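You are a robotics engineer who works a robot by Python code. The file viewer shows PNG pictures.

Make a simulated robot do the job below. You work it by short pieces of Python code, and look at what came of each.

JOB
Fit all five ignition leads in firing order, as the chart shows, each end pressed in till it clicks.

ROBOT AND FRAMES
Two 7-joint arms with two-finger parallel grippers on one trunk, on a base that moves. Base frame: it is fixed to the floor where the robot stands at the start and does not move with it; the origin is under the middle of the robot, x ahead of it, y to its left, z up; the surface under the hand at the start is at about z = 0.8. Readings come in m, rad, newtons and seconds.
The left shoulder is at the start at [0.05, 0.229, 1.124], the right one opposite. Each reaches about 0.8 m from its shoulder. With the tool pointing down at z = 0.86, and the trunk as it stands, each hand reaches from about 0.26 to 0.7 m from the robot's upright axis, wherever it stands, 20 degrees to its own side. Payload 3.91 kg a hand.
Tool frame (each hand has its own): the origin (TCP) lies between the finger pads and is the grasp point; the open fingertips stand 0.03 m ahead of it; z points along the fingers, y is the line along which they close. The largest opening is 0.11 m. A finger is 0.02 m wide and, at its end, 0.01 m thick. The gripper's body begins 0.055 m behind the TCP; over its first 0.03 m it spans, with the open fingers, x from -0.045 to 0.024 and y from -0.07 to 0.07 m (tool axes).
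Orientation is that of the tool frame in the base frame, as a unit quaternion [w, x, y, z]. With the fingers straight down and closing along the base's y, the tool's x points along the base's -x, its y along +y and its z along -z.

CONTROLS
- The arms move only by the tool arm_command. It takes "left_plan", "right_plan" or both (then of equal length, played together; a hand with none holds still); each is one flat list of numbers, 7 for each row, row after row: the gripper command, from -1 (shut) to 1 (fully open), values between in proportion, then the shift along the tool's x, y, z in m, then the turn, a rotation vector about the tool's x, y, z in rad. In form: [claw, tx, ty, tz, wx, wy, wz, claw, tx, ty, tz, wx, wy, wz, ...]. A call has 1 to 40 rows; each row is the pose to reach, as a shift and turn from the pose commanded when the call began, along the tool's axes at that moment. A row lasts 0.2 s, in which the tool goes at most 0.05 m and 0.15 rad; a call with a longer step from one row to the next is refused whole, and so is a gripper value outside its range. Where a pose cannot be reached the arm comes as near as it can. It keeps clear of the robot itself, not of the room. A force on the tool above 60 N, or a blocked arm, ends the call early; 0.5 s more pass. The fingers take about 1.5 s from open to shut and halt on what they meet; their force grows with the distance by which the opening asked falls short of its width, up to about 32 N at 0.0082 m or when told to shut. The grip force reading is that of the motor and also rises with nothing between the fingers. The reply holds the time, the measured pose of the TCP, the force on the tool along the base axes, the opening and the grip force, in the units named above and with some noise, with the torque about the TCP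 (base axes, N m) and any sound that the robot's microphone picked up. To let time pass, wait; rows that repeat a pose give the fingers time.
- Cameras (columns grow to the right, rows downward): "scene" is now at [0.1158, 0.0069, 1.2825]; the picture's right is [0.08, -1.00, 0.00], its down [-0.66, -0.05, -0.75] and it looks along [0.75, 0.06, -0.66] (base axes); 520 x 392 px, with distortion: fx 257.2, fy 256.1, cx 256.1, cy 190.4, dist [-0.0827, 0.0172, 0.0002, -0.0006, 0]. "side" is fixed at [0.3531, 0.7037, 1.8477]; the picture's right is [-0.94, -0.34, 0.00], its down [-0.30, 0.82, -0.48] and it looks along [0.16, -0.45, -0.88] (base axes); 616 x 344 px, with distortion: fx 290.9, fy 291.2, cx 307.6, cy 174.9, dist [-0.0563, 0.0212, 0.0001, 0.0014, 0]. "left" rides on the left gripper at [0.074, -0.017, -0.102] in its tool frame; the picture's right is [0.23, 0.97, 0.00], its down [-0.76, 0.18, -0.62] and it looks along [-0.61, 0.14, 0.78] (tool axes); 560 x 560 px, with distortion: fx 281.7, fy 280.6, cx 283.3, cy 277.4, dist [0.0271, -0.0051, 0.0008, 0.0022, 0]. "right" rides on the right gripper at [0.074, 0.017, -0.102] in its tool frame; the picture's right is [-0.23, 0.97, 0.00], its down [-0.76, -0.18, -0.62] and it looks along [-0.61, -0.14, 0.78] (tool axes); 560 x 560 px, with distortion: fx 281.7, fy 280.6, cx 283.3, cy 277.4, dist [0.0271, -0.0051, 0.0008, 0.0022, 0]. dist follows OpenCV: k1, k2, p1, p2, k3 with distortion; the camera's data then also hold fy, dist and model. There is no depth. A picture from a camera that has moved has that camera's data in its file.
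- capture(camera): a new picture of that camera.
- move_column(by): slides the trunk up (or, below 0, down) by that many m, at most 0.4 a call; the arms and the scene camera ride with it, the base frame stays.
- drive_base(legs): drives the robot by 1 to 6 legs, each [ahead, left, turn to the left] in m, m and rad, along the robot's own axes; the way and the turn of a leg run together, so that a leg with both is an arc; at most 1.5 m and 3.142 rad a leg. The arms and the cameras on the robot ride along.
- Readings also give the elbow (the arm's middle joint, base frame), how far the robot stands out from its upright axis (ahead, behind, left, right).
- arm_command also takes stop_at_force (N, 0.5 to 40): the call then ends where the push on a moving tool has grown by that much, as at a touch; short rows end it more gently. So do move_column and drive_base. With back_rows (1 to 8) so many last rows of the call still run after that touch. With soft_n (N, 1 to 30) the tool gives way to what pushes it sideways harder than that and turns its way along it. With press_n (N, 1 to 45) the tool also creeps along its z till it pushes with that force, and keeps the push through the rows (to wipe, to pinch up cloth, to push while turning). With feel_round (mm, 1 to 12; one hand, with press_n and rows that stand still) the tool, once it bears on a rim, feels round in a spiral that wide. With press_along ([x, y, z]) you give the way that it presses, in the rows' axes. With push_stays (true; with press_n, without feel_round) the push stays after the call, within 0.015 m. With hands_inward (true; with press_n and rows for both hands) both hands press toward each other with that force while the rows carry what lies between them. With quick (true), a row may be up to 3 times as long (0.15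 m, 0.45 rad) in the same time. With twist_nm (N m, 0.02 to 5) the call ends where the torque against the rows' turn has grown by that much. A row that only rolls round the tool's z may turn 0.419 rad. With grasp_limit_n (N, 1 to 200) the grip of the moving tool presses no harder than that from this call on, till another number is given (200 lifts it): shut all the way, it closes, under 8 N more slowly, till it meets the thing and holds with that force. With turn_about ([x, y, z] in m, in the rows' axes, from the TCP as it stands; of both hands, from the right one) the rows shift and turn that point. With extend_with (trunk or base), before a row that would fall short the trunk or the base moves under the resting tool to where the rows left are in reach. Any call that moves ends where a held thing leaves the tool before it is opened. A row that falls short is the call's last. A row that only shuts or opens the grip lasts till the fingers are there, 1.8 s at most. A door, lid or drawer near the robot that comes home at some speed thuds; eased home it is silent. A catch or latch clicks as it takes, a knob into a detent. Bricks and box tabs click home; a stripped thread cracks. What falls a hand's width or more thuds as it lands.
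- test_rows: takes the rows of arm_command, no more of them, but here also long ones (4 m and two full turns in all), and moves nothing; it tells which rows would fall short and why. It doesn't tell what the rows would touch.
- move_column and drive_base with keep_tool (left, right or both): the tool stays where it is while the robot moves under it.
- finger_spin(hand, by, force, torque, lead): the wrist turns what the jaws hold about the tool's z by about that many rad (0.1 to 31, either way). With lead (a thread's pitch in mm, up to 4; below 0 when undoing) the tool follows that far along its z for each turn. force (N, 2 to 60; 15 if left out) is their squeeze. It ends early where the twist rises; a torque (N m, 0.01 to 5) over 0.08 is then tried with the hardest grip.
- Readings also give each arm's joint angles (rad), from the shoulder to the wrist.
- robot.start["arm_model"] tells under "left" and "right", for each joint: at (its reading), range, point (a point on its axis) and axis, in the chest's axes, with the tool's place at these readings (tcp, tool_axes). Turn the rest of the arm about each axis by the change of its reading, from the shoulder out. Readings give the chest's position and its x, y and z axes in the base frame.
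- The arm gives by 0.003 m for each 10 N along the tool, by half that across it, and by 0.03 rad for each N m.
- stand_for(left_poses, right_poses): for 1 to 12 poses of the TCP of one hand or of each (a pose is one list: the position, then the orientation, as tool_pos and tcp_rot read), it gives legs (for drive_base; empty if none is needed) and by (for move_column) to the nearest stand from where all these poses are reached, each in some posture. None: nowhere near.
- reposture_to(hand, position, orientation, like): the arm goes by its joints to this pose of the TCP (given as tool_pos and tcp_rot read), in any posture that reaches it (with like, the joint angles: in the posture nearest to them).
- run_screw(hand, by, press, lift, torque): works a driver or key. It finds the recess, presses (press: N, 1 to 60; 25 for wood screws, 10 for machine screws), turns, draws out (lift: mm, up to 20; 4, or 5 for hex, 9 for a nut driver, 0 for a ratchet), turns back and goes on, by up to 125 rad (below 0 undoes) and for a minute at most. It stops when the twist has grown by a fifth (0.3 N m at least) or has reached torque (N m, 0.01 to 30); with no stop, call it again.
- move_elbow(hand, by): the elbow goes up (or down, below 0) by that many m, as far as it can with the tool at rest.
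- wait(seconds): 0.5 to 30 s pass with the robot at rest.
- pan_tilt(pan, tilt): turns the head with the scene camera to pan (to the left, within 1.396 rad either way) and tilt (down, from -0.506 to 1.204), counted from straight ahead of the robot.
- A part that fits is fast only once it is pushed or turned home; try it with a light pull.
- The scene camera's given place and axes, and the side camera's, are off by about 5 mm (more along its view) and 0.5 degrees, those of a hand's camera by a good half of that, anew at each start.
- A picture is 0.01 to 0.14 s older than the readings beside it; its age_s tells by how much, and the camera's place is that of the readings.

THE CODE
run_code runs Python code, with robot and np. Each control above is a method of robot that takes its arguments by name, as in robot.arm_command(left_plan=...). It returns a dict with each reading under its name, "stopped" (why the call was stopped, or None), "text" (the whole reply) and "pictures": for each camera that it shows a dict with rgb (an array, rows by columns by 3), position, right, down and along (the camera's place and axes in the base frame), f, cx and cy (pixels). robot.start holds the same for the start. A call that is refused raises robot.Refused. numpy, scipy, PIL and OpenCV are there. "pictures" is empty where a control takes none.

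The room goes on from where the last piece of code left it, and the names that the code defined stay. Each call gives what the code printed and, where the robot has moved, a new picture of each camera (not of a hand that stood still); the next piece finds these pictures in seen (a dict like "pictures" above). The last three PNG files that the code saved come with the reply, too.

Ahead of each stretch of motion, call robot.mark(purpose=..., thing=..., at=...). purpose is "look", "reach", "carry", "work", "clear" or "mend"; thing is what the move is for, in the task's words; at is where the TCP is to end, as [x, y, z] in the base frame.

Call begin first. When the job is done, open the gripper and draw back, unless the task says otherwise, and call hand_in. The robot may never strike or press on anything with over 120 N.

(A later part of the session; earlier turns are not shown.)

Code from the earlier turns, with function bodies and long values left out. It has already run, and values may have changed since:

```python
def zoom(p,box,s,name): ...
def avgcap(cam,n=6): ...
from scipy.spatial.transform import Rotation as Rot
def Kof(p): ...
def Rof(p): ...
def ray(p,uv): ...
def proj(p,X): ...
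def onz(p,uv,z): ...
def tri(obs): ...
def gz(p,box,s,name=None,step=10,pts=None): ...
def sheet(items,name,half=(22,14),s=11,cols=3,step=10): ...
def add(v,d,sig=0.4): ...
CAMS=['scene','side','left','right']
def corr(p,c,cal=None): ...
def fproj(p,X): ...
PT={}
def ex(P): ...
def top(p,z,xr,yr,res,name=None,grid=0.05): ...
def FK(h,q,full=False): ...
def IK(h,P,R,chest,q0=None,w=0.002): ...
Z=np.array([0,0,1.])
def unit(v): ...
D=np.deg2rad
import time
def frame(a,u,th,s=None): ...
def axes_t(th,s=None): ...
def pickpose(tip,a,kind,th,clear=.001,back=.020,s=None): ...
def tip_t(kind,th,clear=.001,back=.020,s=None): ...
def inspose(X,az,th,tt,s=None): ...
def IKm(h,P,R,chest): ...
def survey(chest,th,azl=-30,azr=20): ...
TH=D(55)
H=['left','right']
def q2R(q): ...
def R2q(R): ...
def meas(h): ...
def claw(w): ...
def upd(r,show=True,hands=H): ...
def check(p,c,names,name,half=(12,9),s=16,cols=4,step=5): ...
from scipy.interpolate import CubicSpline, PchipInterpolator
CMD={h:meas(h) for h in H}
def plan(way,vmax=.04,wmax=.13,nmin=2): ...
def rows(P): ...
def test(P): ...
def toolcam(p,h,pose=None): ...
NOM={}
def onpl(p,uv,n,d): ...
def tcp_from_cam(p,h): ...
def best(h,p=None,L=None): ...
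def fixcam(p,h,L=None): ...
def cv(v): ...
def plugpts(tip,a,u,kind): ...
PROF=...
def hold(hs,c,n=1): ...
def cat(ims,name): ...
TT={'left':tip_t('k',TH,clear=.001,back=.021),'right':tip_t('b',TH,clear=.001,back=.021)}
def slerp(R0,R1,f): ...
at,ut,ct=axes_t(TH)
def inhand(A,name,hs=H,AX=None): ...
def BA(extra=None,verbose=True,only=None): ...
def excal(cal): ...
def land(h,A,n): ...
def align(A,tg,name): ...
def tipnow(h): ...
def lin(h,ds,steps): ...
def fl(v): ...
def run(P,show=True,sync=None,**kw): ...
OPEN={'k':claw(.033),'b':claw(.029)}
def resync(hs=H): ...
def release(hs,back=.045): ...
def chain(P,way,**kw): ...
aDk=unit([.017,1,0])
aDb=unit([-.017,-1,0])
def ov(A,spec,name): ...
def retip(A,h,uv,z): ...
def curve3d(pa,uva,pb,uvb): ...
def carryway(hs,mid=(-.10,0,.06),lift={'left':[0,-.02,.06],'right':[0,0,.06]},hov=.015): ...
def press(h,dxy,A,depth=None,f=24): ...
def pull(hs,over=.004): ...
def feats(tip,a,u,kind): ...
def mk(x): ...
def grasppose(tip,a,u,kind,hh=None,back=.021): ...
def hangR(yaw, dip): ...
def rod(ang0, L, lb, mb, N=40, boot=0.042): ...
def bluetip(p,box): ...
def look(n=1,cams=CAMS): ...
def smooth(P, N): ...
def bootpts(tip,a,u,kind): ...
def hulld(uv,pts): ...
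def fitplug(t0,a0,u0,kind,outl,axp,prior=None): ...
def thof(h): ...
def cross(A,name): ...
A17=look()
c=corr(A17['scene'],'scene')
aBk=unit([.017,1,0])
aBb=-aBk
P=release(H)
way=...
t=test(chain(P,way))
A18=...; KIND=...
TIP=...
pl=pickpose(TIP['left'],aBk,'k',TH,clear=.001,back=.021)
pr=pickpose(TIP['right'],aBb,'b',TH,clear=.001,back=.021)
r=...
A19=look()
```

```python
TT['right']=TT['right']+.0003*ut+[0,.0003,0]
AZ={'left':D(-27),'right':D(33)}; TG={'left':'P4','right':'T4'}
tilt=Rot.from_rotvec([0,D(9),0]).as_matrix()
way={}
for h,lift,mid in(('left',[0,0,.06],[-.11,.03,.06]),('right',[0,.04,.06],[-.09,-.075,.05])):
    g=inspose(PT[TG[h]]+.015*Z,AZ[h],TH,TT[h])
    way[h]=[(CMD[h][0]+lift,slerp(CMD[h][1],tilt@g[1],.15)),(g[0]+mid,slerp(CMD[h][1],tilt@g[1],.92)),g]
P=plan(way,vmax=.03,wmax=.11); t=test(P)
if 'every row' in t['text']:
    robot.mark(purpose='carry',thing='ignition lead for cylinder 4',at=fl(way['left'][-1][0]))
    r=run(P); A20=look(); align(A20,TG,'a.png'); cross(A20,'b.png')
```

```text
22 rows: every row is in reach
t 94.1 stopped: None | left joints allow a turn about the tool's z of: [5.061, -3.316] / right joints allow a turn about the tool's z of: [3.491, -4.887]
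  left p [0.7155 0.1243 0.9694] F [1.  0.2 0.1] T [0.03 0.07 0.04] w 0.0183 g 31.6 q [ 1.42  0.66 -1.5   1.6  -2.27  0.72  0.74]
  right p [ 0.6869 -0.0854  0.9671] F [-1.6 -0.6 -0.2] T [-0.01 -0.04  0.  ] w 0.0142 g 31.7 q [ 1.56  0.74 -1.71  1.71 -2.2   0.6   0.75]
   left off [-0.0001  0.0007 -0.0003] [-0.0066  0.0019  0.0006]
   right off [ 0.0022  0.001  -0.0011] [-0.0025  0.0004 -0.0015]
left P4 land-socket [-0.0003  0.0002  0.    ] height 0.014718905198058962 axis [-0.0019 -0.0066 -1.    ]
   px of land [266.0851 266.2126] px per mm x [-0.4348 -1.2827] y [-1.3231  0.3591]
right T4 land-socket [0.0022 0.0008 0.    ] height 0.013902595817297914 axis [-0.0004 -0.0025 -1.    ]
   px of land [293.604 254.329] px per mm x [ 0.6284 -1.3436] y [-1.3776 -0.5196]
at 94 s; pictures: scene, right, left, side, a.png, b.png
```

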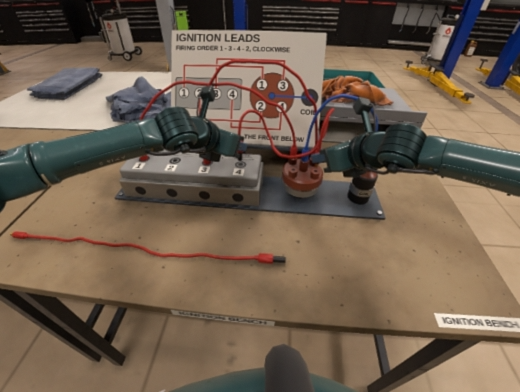

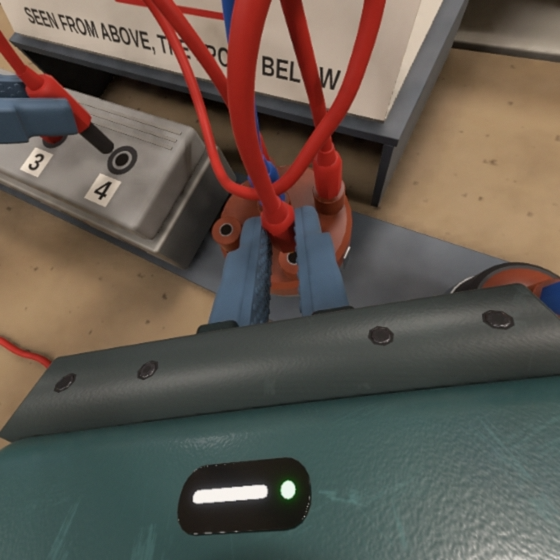

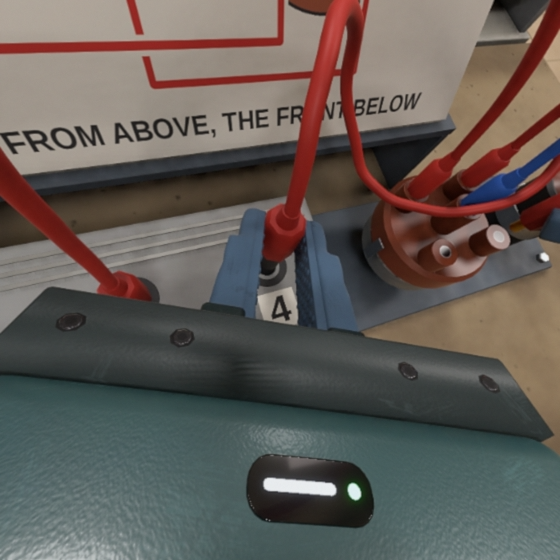

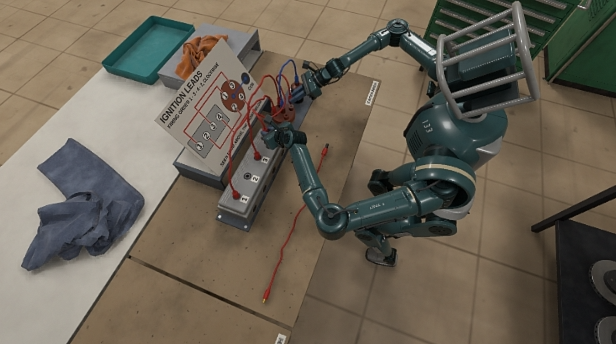

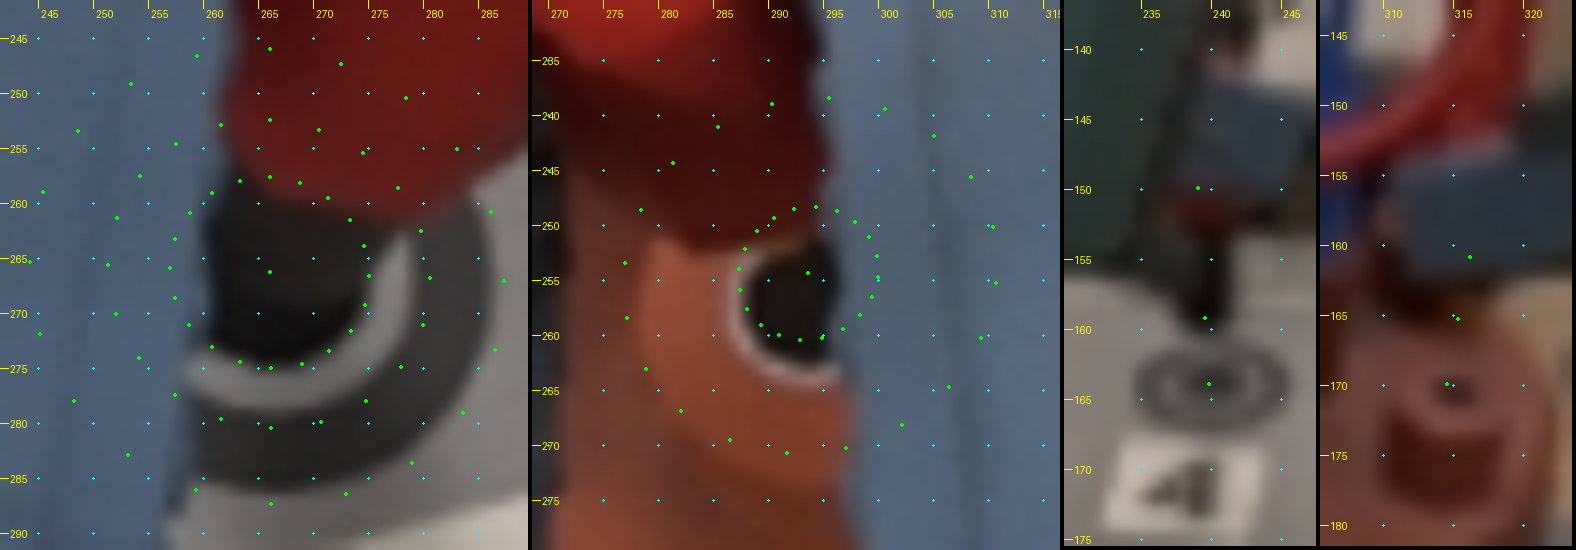

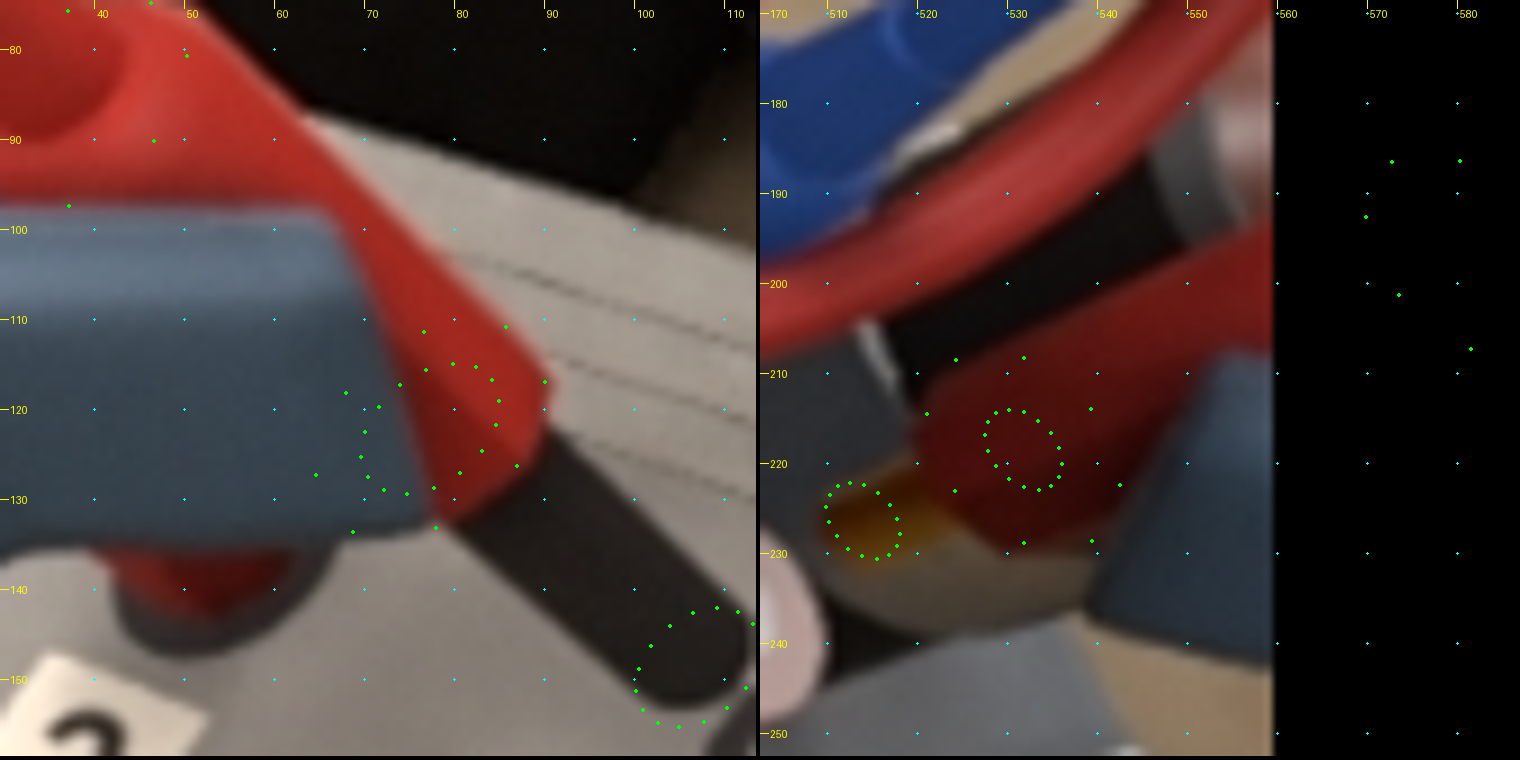

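```python
A20=look()
cat([gz(A20['scene'],(220,80,350,190),7),gz(A20['side'],(240,65,320,150),8)],'a.png')
gz(A20['right'],(120,0,400,300),4,'b.png',step=20); gz(A20['left'],(280,0,560,300),4,'c.png',step=20)
C={c:corr(A20[c],c) for c in CAMS}
print(curve3d(C['left'],[(347,80),(350,125),(362,170),(385,195),(420,207),(460,212),(500,205),(535,188)],C['right'],[(160,20),(185,65),(205,125),(222,178),(245,191),(280,186),(310,150),(345,95),(368,30)]))
```

```text
[[ 0.914  -0.0376  0.8716  1.0199]
 [ 0.874  -0.0328  0.8548  1.2837]
 [ 0.82   -0.0252  0.8535  1.2299]
 [ 0.76    0.0146  0.9161  1.9242]
 [ 0.742  -0.0035  0.9222  1.221 ]
 [ 0.728  -0.0238  0.9312  4.8348]
 [ 0.722  -0.0419  0.944   3.4874]
 [ 0.72   -0.0365  0.9691  0.7102]]
at 94 s; pictures: a.png, b.png, c.png
```

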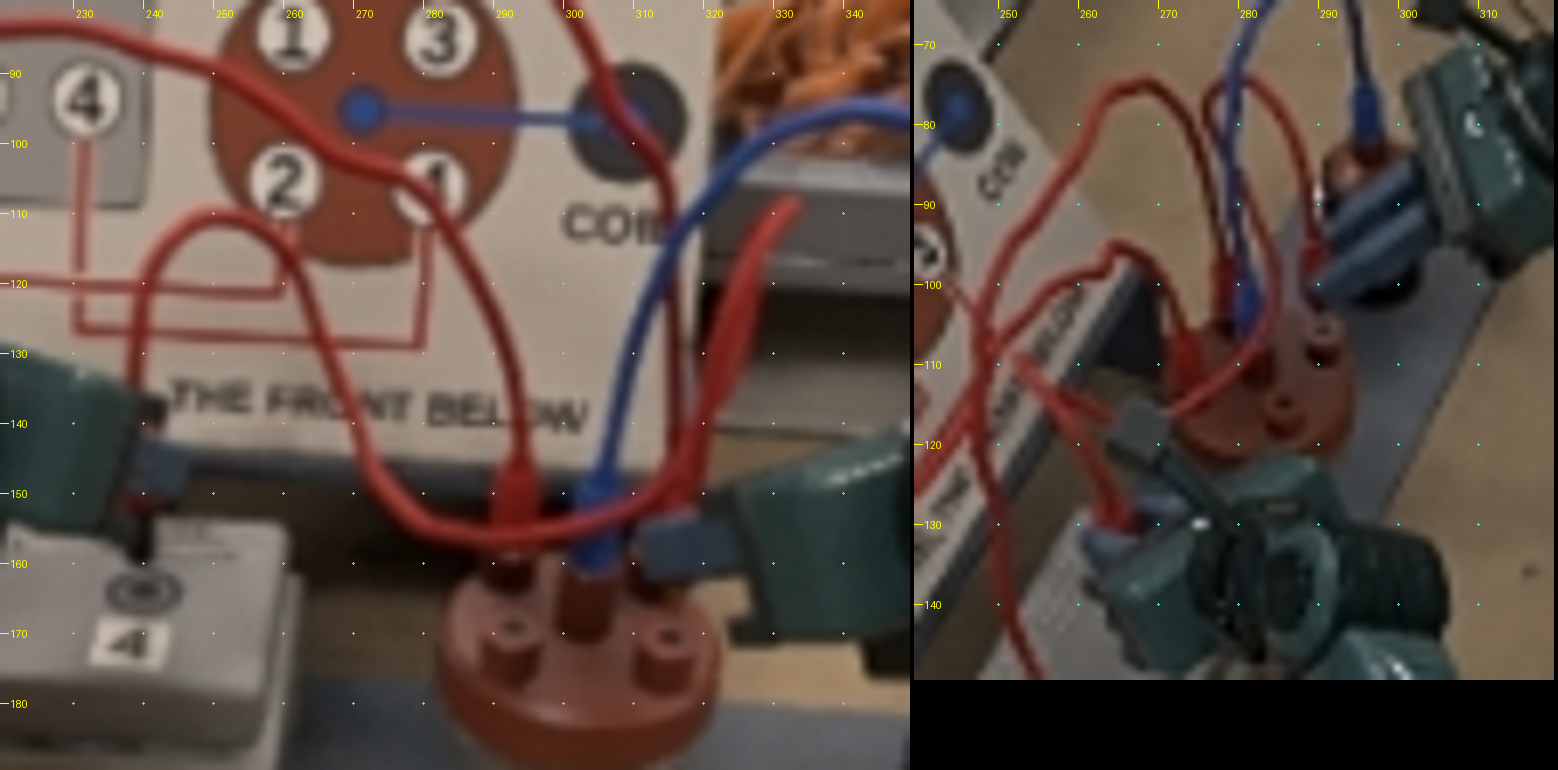

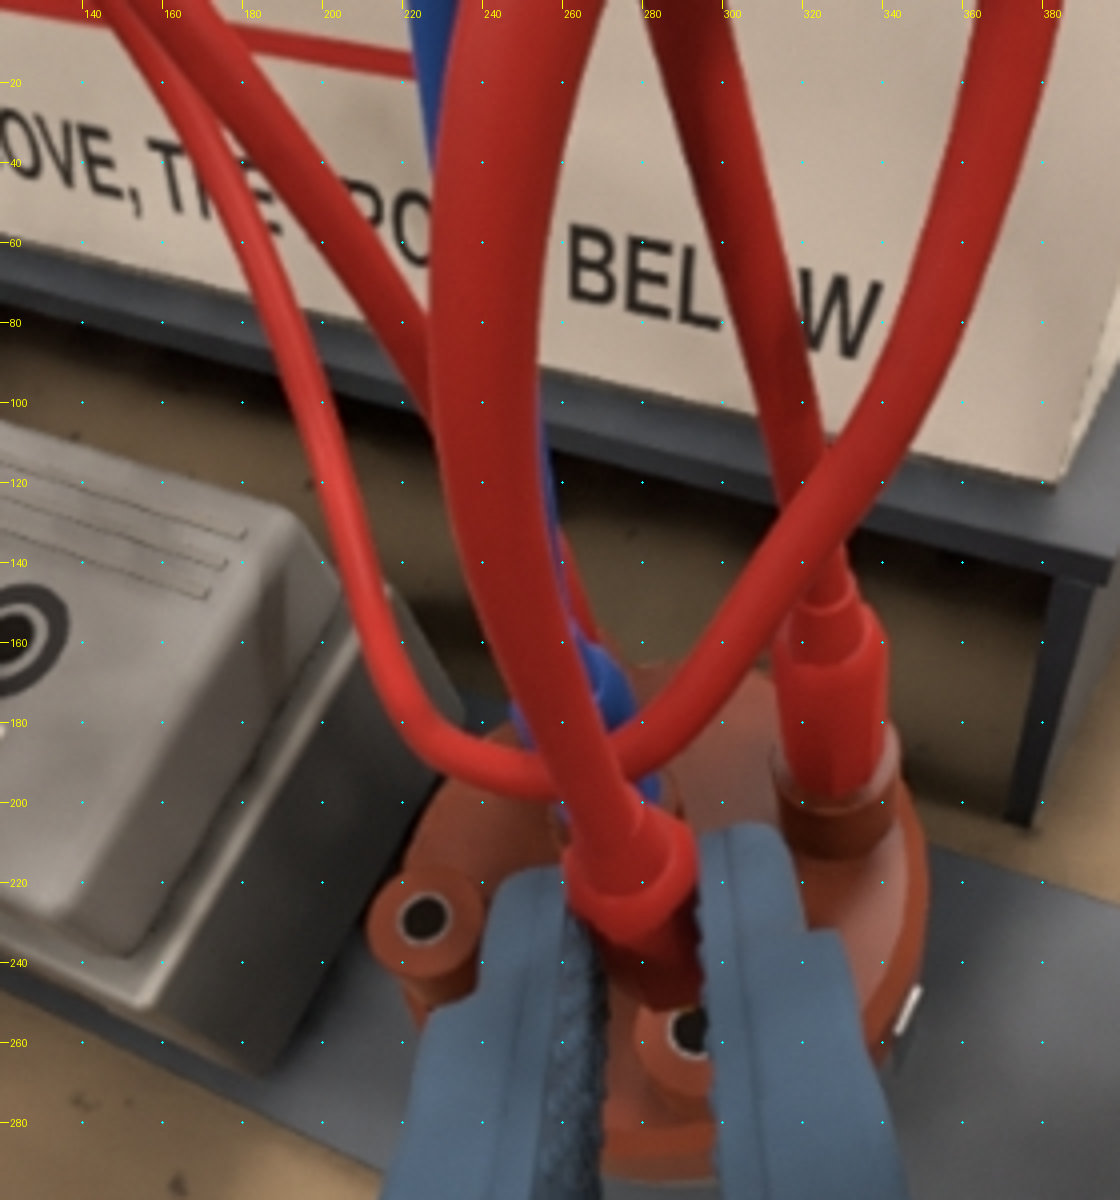

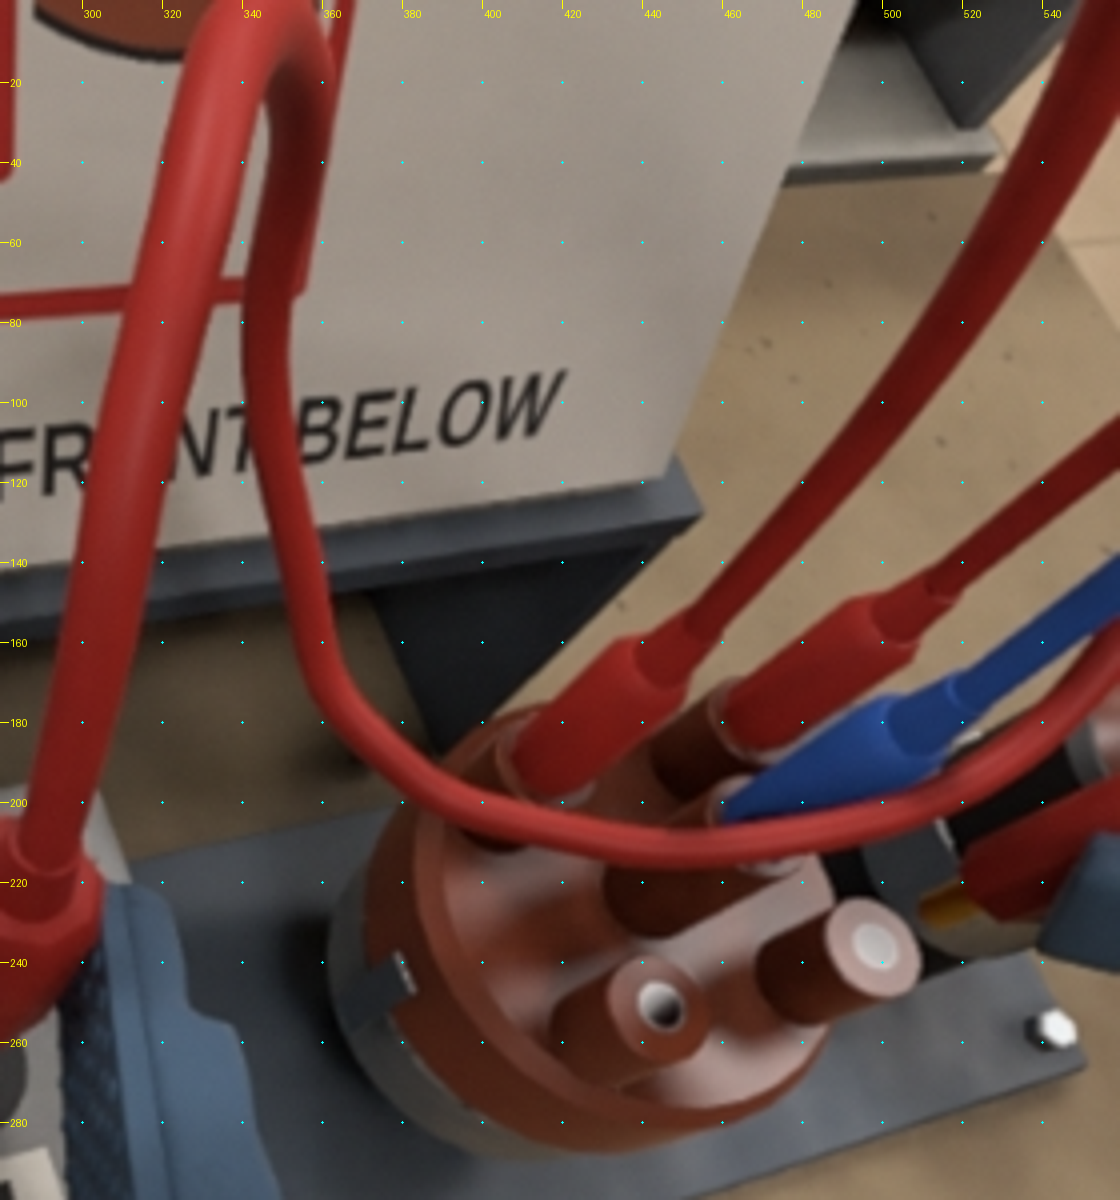

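```python
def endframe(pose,tt,kind):
    p,R=pose[0],pose[1]; a=R@at; return p+R@tt-a*(PROF[kind][3][0]),R,a
def simrod(EL,ER,x0=None,Tw0=0.,L=.585,lb=.155,gj=.8,N=24,damp=4.,hold_s=1.,dt=3e-4,cyl=(),mb=.2,mu=.6):
    # EL/ER: lists of (root,R,a) each 0.2 s; ER None = free end
    ds=L/N; EI=9.81*lb**3; EA=1500.
    x=np.linspace(EL[0][0],ER[0][0],N+1) if x0 is None else x0.copy()
    if x0 is None: x[:,0]+=.004*np.sin(np.linspace(0,6*np.pi,N+1))
    v=np.zeros_like(x); Tw=Tw0; out=[]; ns=int(.2/dt); m=np.full((N+1,1),ds)
    if ER is None: m[-1]+=mb
    n=len(EL)
    def cr(a,b): return np.stack([a[:,1]*b[:,2]-a[:,2]*b[:,1],a[:,2]*b[:,0]-a[:,0]*b[:,2],a[:,0]*b[:,1]-a[:,1]*b[:,0]],1)
    for k in range(n-1+int(hold_s/.2)):
        i,j=min(k,n-1),min(k+1,n-1)
        wL=Rot.from_matrix(EL[j][1]@EL[i][1].T).as_rotvec()/ns
        if ER: wR=Rot.from_matrix(ER[j][1]@ER[i][1].T).as_rotvec()/ns
        for s in range(ns):
            f=(s+1)/ns
            e=x[1:]-x[:-1]; l=np.sqrt((e*e).sum(1))[:,None]; t=e/l
            nb=np.zeros_like(t); nb[1:]+=t[:-1]; nb[:-1]+=t[1:]
            g=EA*(l/ds-1)*t-EI/ds*(nb-t*(t*nb).sum(1)[:,None])/l
            if ER:
                kb=2*cr(t[:-1],t[1:])/(1+(t[:-1]*t[1:]).sum(1))[:,None]
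                gt=np.zeros_like(t); gt[1:]+=kb; gt[:-1]+=kb; gt/=2*l
                g+=gj*EI*Tw/L*gt
            g+=3.*t*((v[1:]-v[:-1])*t).sum(1)[:,None]
            F=np.zeros_like(x); F[:-1]+=g; F[1:]-=g
            acc=F/m; acc[:,2]-=9.81; acc-=damp*v
            pen=np.maximum(.8035-x[:,2],0)
            if pen.any():
                nf=np.maximum(4e4*pen-100*v[:,2]*(pen>0),0); acc[:,2]+=nf; acc[:,:2]-=mu*nf[:,None]*v[:,:2]/np.sqrt((v[:,:2]**2).sum(1)+1e-3)[:,None]
            for cx,cy,rr,zt in cyl:
                d=x[:,:2]-[cx,cy]; dn=np.sqrt((d*d).sum(1)); pn=np.maximum(rr-dn,0)*(x[:,2]<zt); acc[:,:2]+=1e5*(pn/dn)[:,None]*d
            v+=acc*dt; xn=x+v*dt
            a=EL[i][2]*(1-f)+EL[j][2]*f; a/=np.sqrt(a@a); xn[0]=EL[i][0]*(1-f)+EL[j][0]*f; xn[1]=xn[0]-a*ds
            if ER:
                b=ER[i][2]*(1-f)+ER[j][2]*f; b/=np.sqrt(b@b); xn[-1]=ER[i][0]*(1-f)+ER[j][0]*f; xn[-2]=xn[-1]-b*ds
                Tw+=(gt*((xn[1:]-xn[:-1])-e)).sum()+wR@b+wL@a
            v=(xn-x)/dt; x=xn
        out.append((x.copy(),Tw))
    return out
def planfrom(start,way,**kw):
    sv=dict(CMD); CMD.update(start); Q=plan(way,**kw); CMD.update(sv); return {h:[(start[h][0],start[h][1],0)]+Q[h] for h in Q}
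def simP(Q,**kw): return simrod([endframe(p,TT['left'],'k') for p in Q['left']],[endframe(p,TT['right'],'b') for p in Q['right']],**kw)
t0=time.time()
Q4=planfrom({'left':pl,'right':pr},way,vmax=.03,wmax=.11)
o4=simP(Q4); print(time.time()-t0)
for x,tw in o4[::2]: print(x[12],x[:,2].max().round(3),round(tw,2))
way3={}
st3={'left':pickpose(PT['Dk'],aDk,'k',TH,back=.021),'right':pickpose(PT['Db'],aDb,'b',TH,back=.021)}
for h,n,az,lift in(('left','P3',-35,[0,-.02,.06]),('right','T3',45,[0,0,.06])):
    g=inspose(PT[n]+.015*Z,D(az),TH,TT[h]); way3[h]=[(st3[h][0]+lift,slerp(st3[h][1],g[1],.1)),(g[0]+[-.1,0,.06],slerp(st3[h][1],g[1],.9)),g]
o3=simP(planfrom(st3,way3,vmax=.03,wmax=.11)); print('lead 3')
for x,tw in o3[::2]: print(x[12],x[:,2].max().round(3),round(tw,2))
```

```text
1.2800054550170898
[ 0.5495 -0.1067  0.803 ] 0.818 -0.04
[ 0.5503 -0.0955  0.8012] 0.864 -0.48
[ 0.5534 -0.083   0.8003] 0.903 -0.72
[ 0.5736 -0.0616  0.8019] 0.937 0.22
[ 0.7194 -0.0576  1.0376] 1.038 -0.06
[ 0.7436 -0.0451  1.0499] 1.051 -0.04
[ 0.7319 -0.035   1.1287] 1.129 -0.09
[ 0.7296 -0.022   1.175 ] 1.175 -0.1
[ 0.7209 -0.0057  1.2159] 1.216 -0.15
[0.7161 0.0061 1.2212] 1.221 -0.27
[0.7248 0.0158 1.2089] 1.209 -0.37
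[0.7224 0.0191 1.2056] 1.206 -0.39
[0.7204 0.0193 1.2055] 1.205 -0.39
[0.7214 0.0191 1.2055] 1.205 -0.39
lead 3
[0.4788 0.181  0.8031] 0.82 -0.01
[0.4777 0.1738 0.8011] 0.872 -0.2
[0.4765 0.1587 0.8016] 0.914 0.17
[0.5677 0.138  0.817 ] 0.949 -0.0
[0.6807 0.1185 1.0589] 1.059 -0.06
[0.6861 0.1004 1.1359] 1.136 -0.07
[0.6889 0.0843 1.1917] 1.192 -0.05
[0.6719 0.0692 1.2374] 1.237 -0.01
[0.6786 0.0629 1.2387] 1.239 0.01
[0.7173 0.0625 1.205 ] 1.205 -0.01
[0.7507 0.063  1.1855] 1.185 -0.02
[0.7506 0.0629 1.1853] 1.185 -0.02
[0.7473 0.0627 1.1854] 1.185 -0.02
at 94 s; pictures: none, as the robot has not moved
```

```python
CYL=[(*PT['TC'][:2],.016,1.05),(*PT['T1'][:2],.016,1.03),(*PT['T3'][:2],.016,1.1),(*PT['TC'][:2],.06,.89),(*PT['CO'][:2],.03,.9),(*PT['CO'][:2],.016,1.05)]
o4=simP(Q4,cyl=CYL); xM,twM=o4[-1]; print(xM[::2],twM)
stN={h:way[h][-1] for h in H}
for dx,dy,dz in((-.10,.0,.02),(-.15,.0,.02),(-.15,.06,.02),(-.2,.0,.02),(-.2,.07,.03)):
    w={h:[(stN[h][0]+[dx,dy*s,dz],stN[h][1])] for h,s in(('left',1),('right',-1))}
    o=simP(planfrom(stN,w,vmax=.03),x0=xM,Tw0=twM,cyl=CYL); print(dx,dy,[round(x[12,2],2) for x,_ in o],max(x[:,0].max() for x,_ in o[5:]))
```

```text
[[ 0.7365  0.1137  0.9675]
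 [ 0.7365  0.1153  1.0162]
 [ 0.7364  0.1189  1.0647]
 [ 0.7353  0.1159  1.1133]
 [ 0.7326  0.0991  1.1586]
 [ 0.7279  0.0652  1.1927]
 [ 0.7217  0.0191  1.2055]
 [ 0.7154 -0.0269  1.1922]
 [ 0.7104 -0.0604  1.1577]
 [ 0.7074 -0.0768  1.1122]
 [ 0.7061 -0.0793  1.0637]
 [ 0.7058 -0.0755  1.0152]
 [ 0.7058 -0.0739  0.9665]] -0.3944304568427994
-0.1 0.0 [np.float64(1.21), np.float64(1.21), np.float64(1.21), np.float64(1.22), np.float64(1.22), np.float64(1.23), np.float64(1.23), np.float64(1.23), np.float64(1.23), np.float64(1.23), np.float64(1.23)] 0.6369215606139742
-0.15 0.0 [np.float64(1.21), np.float64(1.21), np.float64(1.21), np.float64(1.22), np.float64(1.22), np.float64(1.22), np.float64(1.23), np.float64(1.23), np.float64(1.23), np.float64(1.23), np.float64(1.23), np.float64(1.23)] 0.6010610339236271
-0.15 0.06 [np.float64(1.21), np.float64(1.2), np.float64(1.2), np.float64(1.2), np.float64(1.2), np.float64(1.2), np.float64(1.2), np.float64(1.2), np.float64(1.19), np.float64(1.19), np.float64(1.19), np.float64(1.19), np.float64(1.19)] 0.6151990110638224
-0.2 0.0 [np.float64(1.21), np.float64(1.21), np.float64(1.21), np.float64(1.21), np.float64(1.22), np.float64(1.22), np.float64(1.22), np.float64(1.22), np.float64(1.23), np.float64(1.23), np.float64(1.23), np.float64(1.23), np.float64(1.23), np.float64(1.23)] 0.6042613045958051
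-0.2 0.07 [np.float64(1.21), np.float64(1.2), np.float64(1.2), np.float64(1.2), np.float64(1.2), np.float64(1.2), np.float64(1.2), np.float64(1.2), np.float64(1.2), np.float64(1.2), np.float64(1.2), np.float64(1.2), np.float64(1.2), np.float64(1.2)] 0.5978276493517048
at 94 s; pictures: none, as the robot has not moved
```

```python
pa=[(241,118),(250,110.5),(260,116),(266,130),(272,146),(281,154.5),(291,156),(303,154),(314,148),(322,132),(329,113),(332,109),(327,116),(320,140)]
c1=curve3d(C['scene'],pa[:2],C['side'],[(264.5,128),(259,118),(252,109)])
c2=curve3d(C['scene'],pa[2:11],C['side'],[(252,109),(258,113),(264,116.5),(272,116),(281,109),(284.5,100),(282,90),(277,82),(276.5,76)])
c3=curve3d(C['scene'],pa[11:],C['side'],[(276.5,76),(280,74.5),(285,78),(288,85),(289,94)])
cc=np.r_[c1,c2,c3]; print(cc)
eL,eR=endframe(stN['left'],TT['left'],'k'),endframe(stN['right'],TT['right'],'b')
pts=np.r_[[eL[0],eL[0]+.024*Z],cc[:-1,:3],[eR[0]+.024*Z,eR[0]]]
def resamp(pts,N=24):
    s=np.r_[0,np.cumsum(np.linalg.norm(np.diff(pts,axis=0),axis=1))]; return CubicSpline(s,pts)(np.linspace(0,s[-1],N+1)),s[-1]
xM,Lm=resamp(pts); print(Lm)
def holo(x,mL,mR):
    t=np.diff(x,axis=0); t/=np.linalg.norm(t,axis=1)[:,None]; m=mL.copy()
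    for a,b in zip(t[:-1],t[1:]): m=m-(m@b)/(1+a@b)*(a+b)
    return np.arctan2(np.cross(m,mR)@t[-1],m@mR)
print('check',holo(o4[-1][0],-eL[1][:,1],eR[1][:,1]),o4[-1][1])
twM=holo(xM,-eL[1][:,1],eR[1][:,1]); print(twM)
for gj in(.3,.8,2):
    o=simrod([eL],[eR],x0=xM,Tw0=twM,cyl=CYL,gj=gj,damp=10,hold_s=1.6); print(gj,[float(round(x[12,2],2)) for x,_ in o],o[-1][1])
    o=simrod([eL],[eR],x0=xM,Tw0=twM,gj=gj,damp=10,hold_s=1.6); print(' free',[float(round(x[12,2],2)) for x,_ in o],o[-1][1],max(x[:,0].max() for x,_ in o))
```

```text
[[ 0.754   0.1089  1.0156  0.2353]
 [ 0.782   0.0905  1.0225  0.078 ]
 [ 0.8     0.0675  1.0007  0.0745]
 [ 0.792   0.0512  0.9665  0.0679]
 [ 0.758   0.0336  0.9405  0.0121]
 [ 0.768   0.0091  0.9098  0.0642]
 [ 0.834  -0.0225  0.8628  0.1101]
 [ 0.726  -0.0422  0.942   0.0397]
 [ 0.73   -0.0666  0.958   0.1025]
 [ 0.748  -0.0821  0.9918  0.0186]
 [ 0.766  -0.0937  1.0319  0.0966]
 [ 0.752  -0.0957  1.048   0.145 ]
 [ 0.722  -0.0813  1.0445  0.0377]
 [ 0.708  -0.0729  0.993   0.1896]]
0.7245531365680035
check -0.3960755018500811 -0.3944304568427994
-2.275320570559246
0.3 [1.16, 1.2, 1.21, 1.21, 1.21, 1.21, 1.21, 1.21] -0.2582559836194844
 free [1.17, 1.2, 1.2, 1.21, 1.21, 1.21, 1.21, 1.21] 0.9937960148873549 0.8301140513064149
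0.8 [1.14, 1.21, 1.21, 1.2, 1.21, 1.21, 1.21, 1.21] 0.4509556349269222
 free [1.13, 1.2, 1.2, 1.21, 1.21, 1.21, 1.21, 1.21] 1.5867833817095742 0.8482584108392974
2 [1.16, 1.2, 1.2, 1.21, 1.21, 1.21, 1.21, 1.21] 1.583461586001868
 free [1.08, 1.1, 1.13, 1.14, 1.15, 1.16, 1.16, 1.16] 2.244434778026846 0.850911281894112
at 94 s; pictures: none, as the robot has not moved
```

```python
cc[5,:3]=onpl(C['scene'],pa[5],[1,0,0],.74); cc[6,:3]=onpl(C['scene'],pa[6],[1,0,0],.725); cc[7,:3]=onpl(C['scene'],pa[7],[1,0,0],.718)
pts=np.r_[[eL[0],eL[0]+.024*Z],cc[:-1,:3],[eR[0]+.024*Z,eR[0]]]
xM,Lm=resamp(pts); twM=holo(xM,-eL[1][:,1],eR[1][:,1]); print(Lm,twM)
for gj in(.3,.8):
    o=simrod([eL],[eR],x0=xM,Tw0=twM,cyl=CYL,gj=gj,damp=60,hold_s=1.,L=.57); print(gj,[float(round(x[12,2],2)) for x,_ in o],o[-1][1],o[-1][0][12])
    x1,t1=o[1]
    for dx,dy,dz in((-.08,.0,.02),(-.12,.0,.02),(-.16,.0,.02),(-.16,.06,.02)):
        w={h:[(stN[h][0]+[dx,dy*s,dz],stN[h][1])] for h,s in(('left',1),('right',-1))}
        o=simP(planfrom(stN,w,vmax=.03),x0=x1,Tw0=t1,cyl=CYL,gj=gj,damp=10,L=.57); print('  ',dx,dy,[float(round(x[12,2],2)) for x,_ in o])
```

```text
0.55410482668225 -1.4964113664260057
0.3 [0.91, 0.93, 0.95, 0.96, 0.96] -5.232124347851804 [ 0.7586 -0.1119  0.9627]
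   -0.08 0.0 [1.0, 1.14, 1.2, 1.22, 1.22, 1.22, 1.22, 1.22, 1.22, 1.22]
   -0.12 0.0 [1.0, 1.13, 1.18, 1.2, 1.21, 1.22, 1.22, 1.22, 1.22, 1.22, 1.22]
   -0.16 0.0 [1.0, 1.13, 1.18, 1.2, 1.21, 1.21, 1.21, 1.22, 1.22, 1.22, 1.22, 1.22, 1.22]
   -0.16 0.06 [1.0, 1.13, 1.17, 1.19, 1.19, 1.19, 1.19, 1.19, 1.19, 1.19, 1.19, 1.19, 1.19]
0.8 [0.92, 1.0, 1.06, 1.1, 1.13] -0.48822767506966896 [ 0.8633 -0.0071  1.1273]
   -0.08 0.0 [1.15, 1.2, 1.21, 1.21, 1.22, 1.22, 1.22, 1.22, 1.22, 1.22]
   -0.12 0.0 [1.15, 1.2, 1.21, 1.21, 1.21, 1.22, 1.22, 1.22, 1.22, 1.22, 1.22]
   -0.16 0.0 [1.15, 1.2, 1.2, 1.21, 1.21, 1.21, 1.21, 1.22, 1.22, 1.22, 1.22, 1.22, 1.22]
   -0.16 0.06 [1.15, 1.19, 1.2, 1.19, 1.19, 1.19, 1.19, 1.19, 1.19, 1.19, 1.19, 1.19, 1.19]
at 94 s; pictures: none, as the robot has not moved
```

```python
w={h:[(stN[h][0]+[-.15,.05*s,.03],stN[h][1])] for h,s in(('left',1),('right',-1))}
P=plan(w,vmax=.03); t=test(P)
if 'every row' in t['text']:
    robot.mark(purpose='mend',thing='slack of lead 4, caught at the distributor cap',at=fl(w['right'][0][0]))
    r=run(P)
```

```text
8 rows: every row is in reach
t 96.2 stopped: None | left joints allow a turn about the tool's z of: [4.712, -3.316] / right joints allow a turn about the tool's z of: [2.269, -4.538]
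  left p [0.5666 0.1754 0.9999] F [-0.2  0.  -0.3] T [-0.02  0.06  0.01] w 0.0183 g 32.0 q [ 1.42  1.08 -1.46  2.26 -2.37  0.91  0.94]
  right p [ 0.5361 -0.1352  0.9987] F [ 0.  -0.2 -0.9] T [0.03 0.   0.01] w 0.0142 g 32.4 q [ 1.6   1.18 -1.67  2.34 -2.32  0.78  0.91]
   left off [0.0002 0.001  0.0003] [ 0.0009  0.0024 -0.0014]
   right off [ 0.0006  0.0015 -0.0002] [-0.0047  0.0025 -0.0001]
at 96 s; pictures: scene, right, left, side
```

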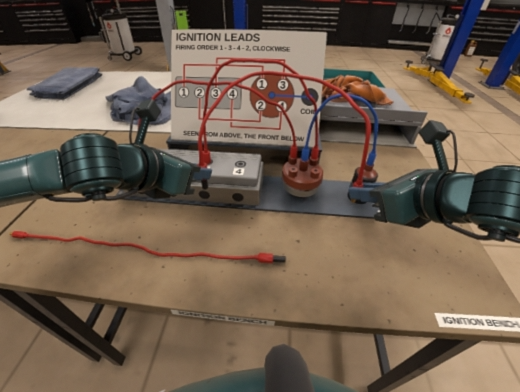

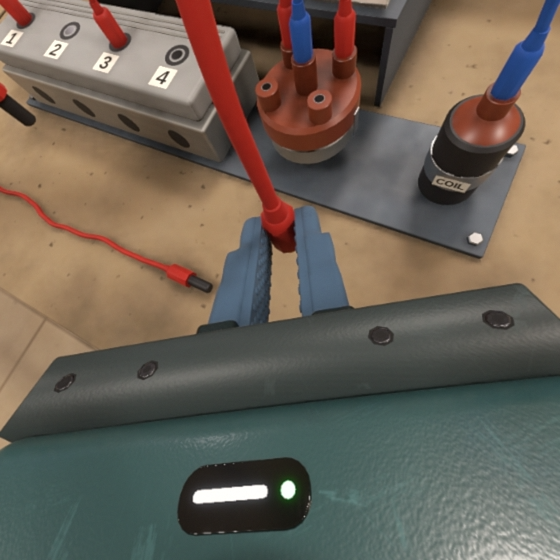

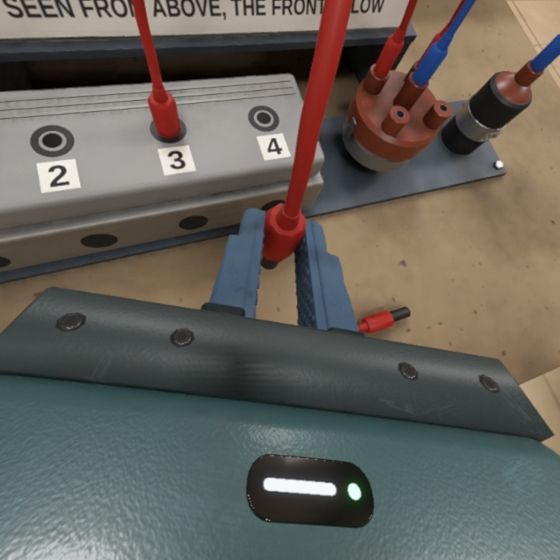

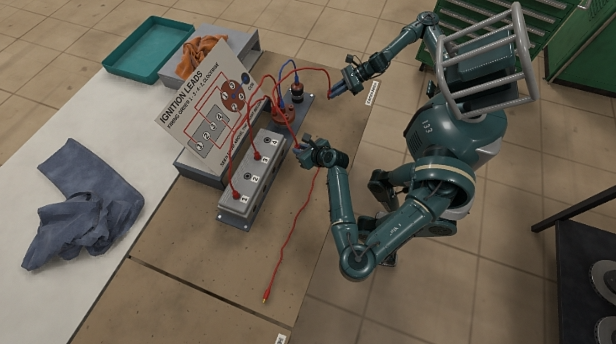

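```python
A21=look(); C={c:corr(A21[c],c) for c in CAMS}
cat([gz(A21['scene'],(190,50,390,200),4.5),gz(A21['side'],(235,55,340,165),6)],'a.png')
```

```text
at 97 s; pictures: a.png
```

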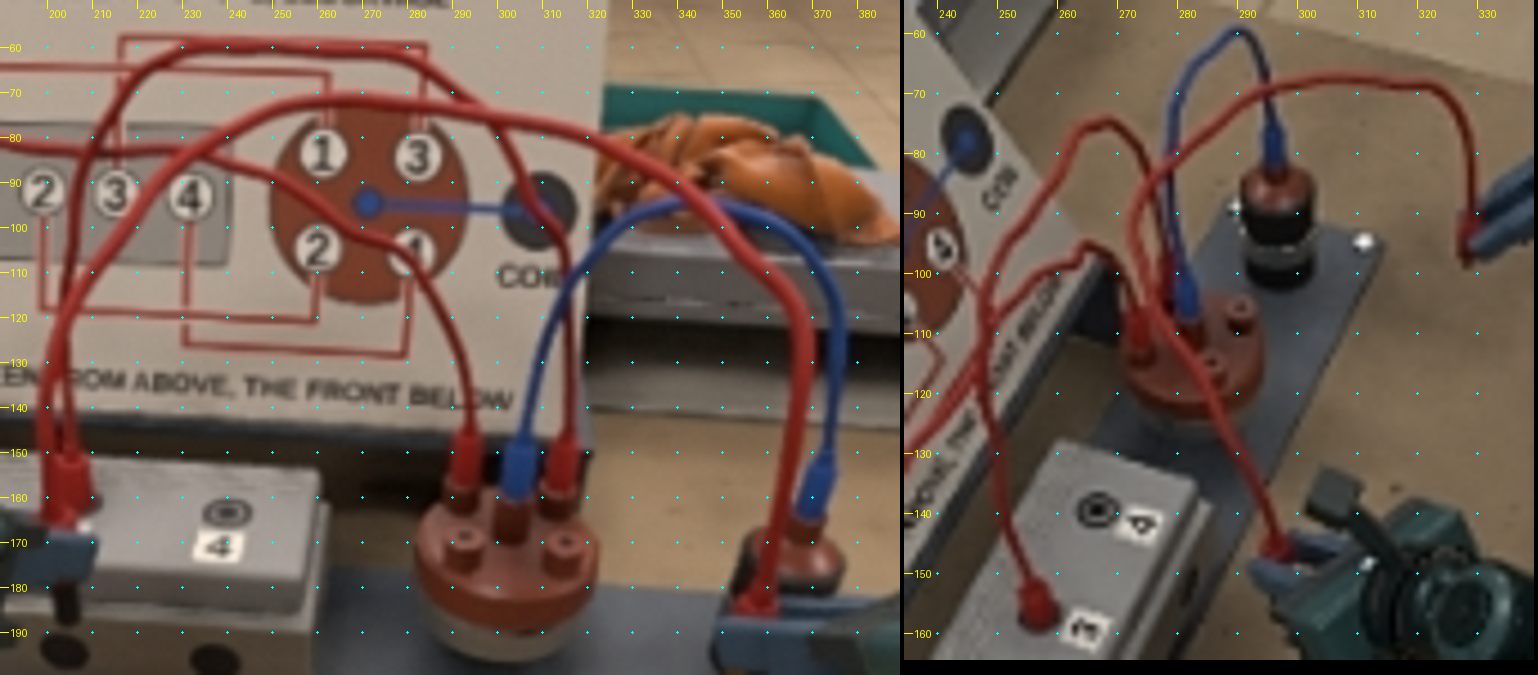

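```python
print(curve3d(C['scene'],[(200,138),(210,110),(230,85),(255,72),(285,73),(320,80),(345,93),(365,115),(366,145)],C['side'],[(296,143),(287,123),(277,108),(272.5,93),(276,83),(286,75),(296,69),(308,67.5),(323,70),(328.5,78),(329,90)]))
print(curve3d(C['scene'],[(205,105),(213,78),(230,61),(255,60),(280,62),(300,77),(314,103)],C['side'],[(255,152),(250,136),(247.5,120),(248.5,102),(253,93),(260,85),(263,77),(269,75),(275,82),(278,97)]))
```

```text
[[ 0.598   0.1623  1.0476  0.2091]
 [ 0.626   0.1454  1.0894  0.2622]
 [ 0.672   0.115   1.1191  0.1684]
 [ 0.698   0.0711  1.1359  0.2575]
 [ 0.696   0.0152  1.1363  0.1341]
 [ 0.668  -0.0463  1.1349  0.1392]
 [ 0.63   -0.0846  1.1276  0.4622]
 [ 0.644  -0.1326  1.0845  0.5345]
 [ 0.562  -0.1181  1.0704  0.0451]]
[[ 0.75    0.1899  1.0451  0.292 ]
 [ 0.754   0.1661  1.105   0.1197]
 [ 0.664   0.111   1.1634  0.1133]
 [ 0.748   0.0754  1.1447  0.1293]
 [ 0.752   0.0253  1.1412  0.0388]
 [ 0.756  -0.018   1.1116  0.3971]
 [ 0.764  -0.0558  1.0532  0.0377]]
at 97 s; pictures: none, as the robot has not moved
```

```python
w={h:[(stN[h][0]+[-.045,.012*s,.06],stN[h][1]),stN[h]] for h,s in(('left',1),('right',-1))}
P=plan(w,vmax=.025); t=test(P)
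if 'every row' in t['text']:
    robot.mark(purpose='carry',thing='ignition lead for cylinder 4',at=fl(stN['left'][0]))
    r=run(P); A22=look(); align(A22,TG,'a.png'); gz(A22['scene'],(190,40,390,200),6,'b.png')
```

```text
10 rows: every row is in reach
t 99.6 stopped: None | left joints allow a turn about the tool's z of: [5.061, -3.316] / right joints allow a turn about the tool's z of: [3.491, -4.887]
  left p [0.7168 0.1257 0.9686] F [-0.4  0.1 -1.1] T [-0.04 -0.01  0.03] w 0.0181 g 31.7 q [ 1.4   0.66 -1.49  1.6  -2.28  0.73  0.73]
  right p [ 0.6857 -0.0864  0.9673] F [ 0.2 -0.1  0. ] T [-0.02  0.    0.03] w 0.0142 g 32.2 q [ 1.54  0.75 -1.69  1.72 -2.22  0.59  0.75]
   left off [ 0.0005  0.0006 -0.0002] [ 0.003  -0.0039  0.0001]
   right off [ 0.0005 -0.0005 -0.0001] [ 0.0063 -0.0046 -0.0011]
left P4 land-socket [0.0007 0.0008 0.    ] height 0.014916426176253328 axis [ 0.0038  0.003  -1.    ]
   px of land [266.0491 266.2955] px per mm x [-0.436 -1.279] y [-1.3235  0.3633]
right T4 land-socket [ 0.0007 -0.0001  0.    ] height 0.015114868111719248 axis [ 0.0046  0.0062 -1.    ]
   px of land [293.8849 254.9523] px per mm x [ 0.6259 -1.333 ] y [-1.3672 -0.5135]
at 100 s; pictures: scene, right, left, side, a.png, b.png
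```

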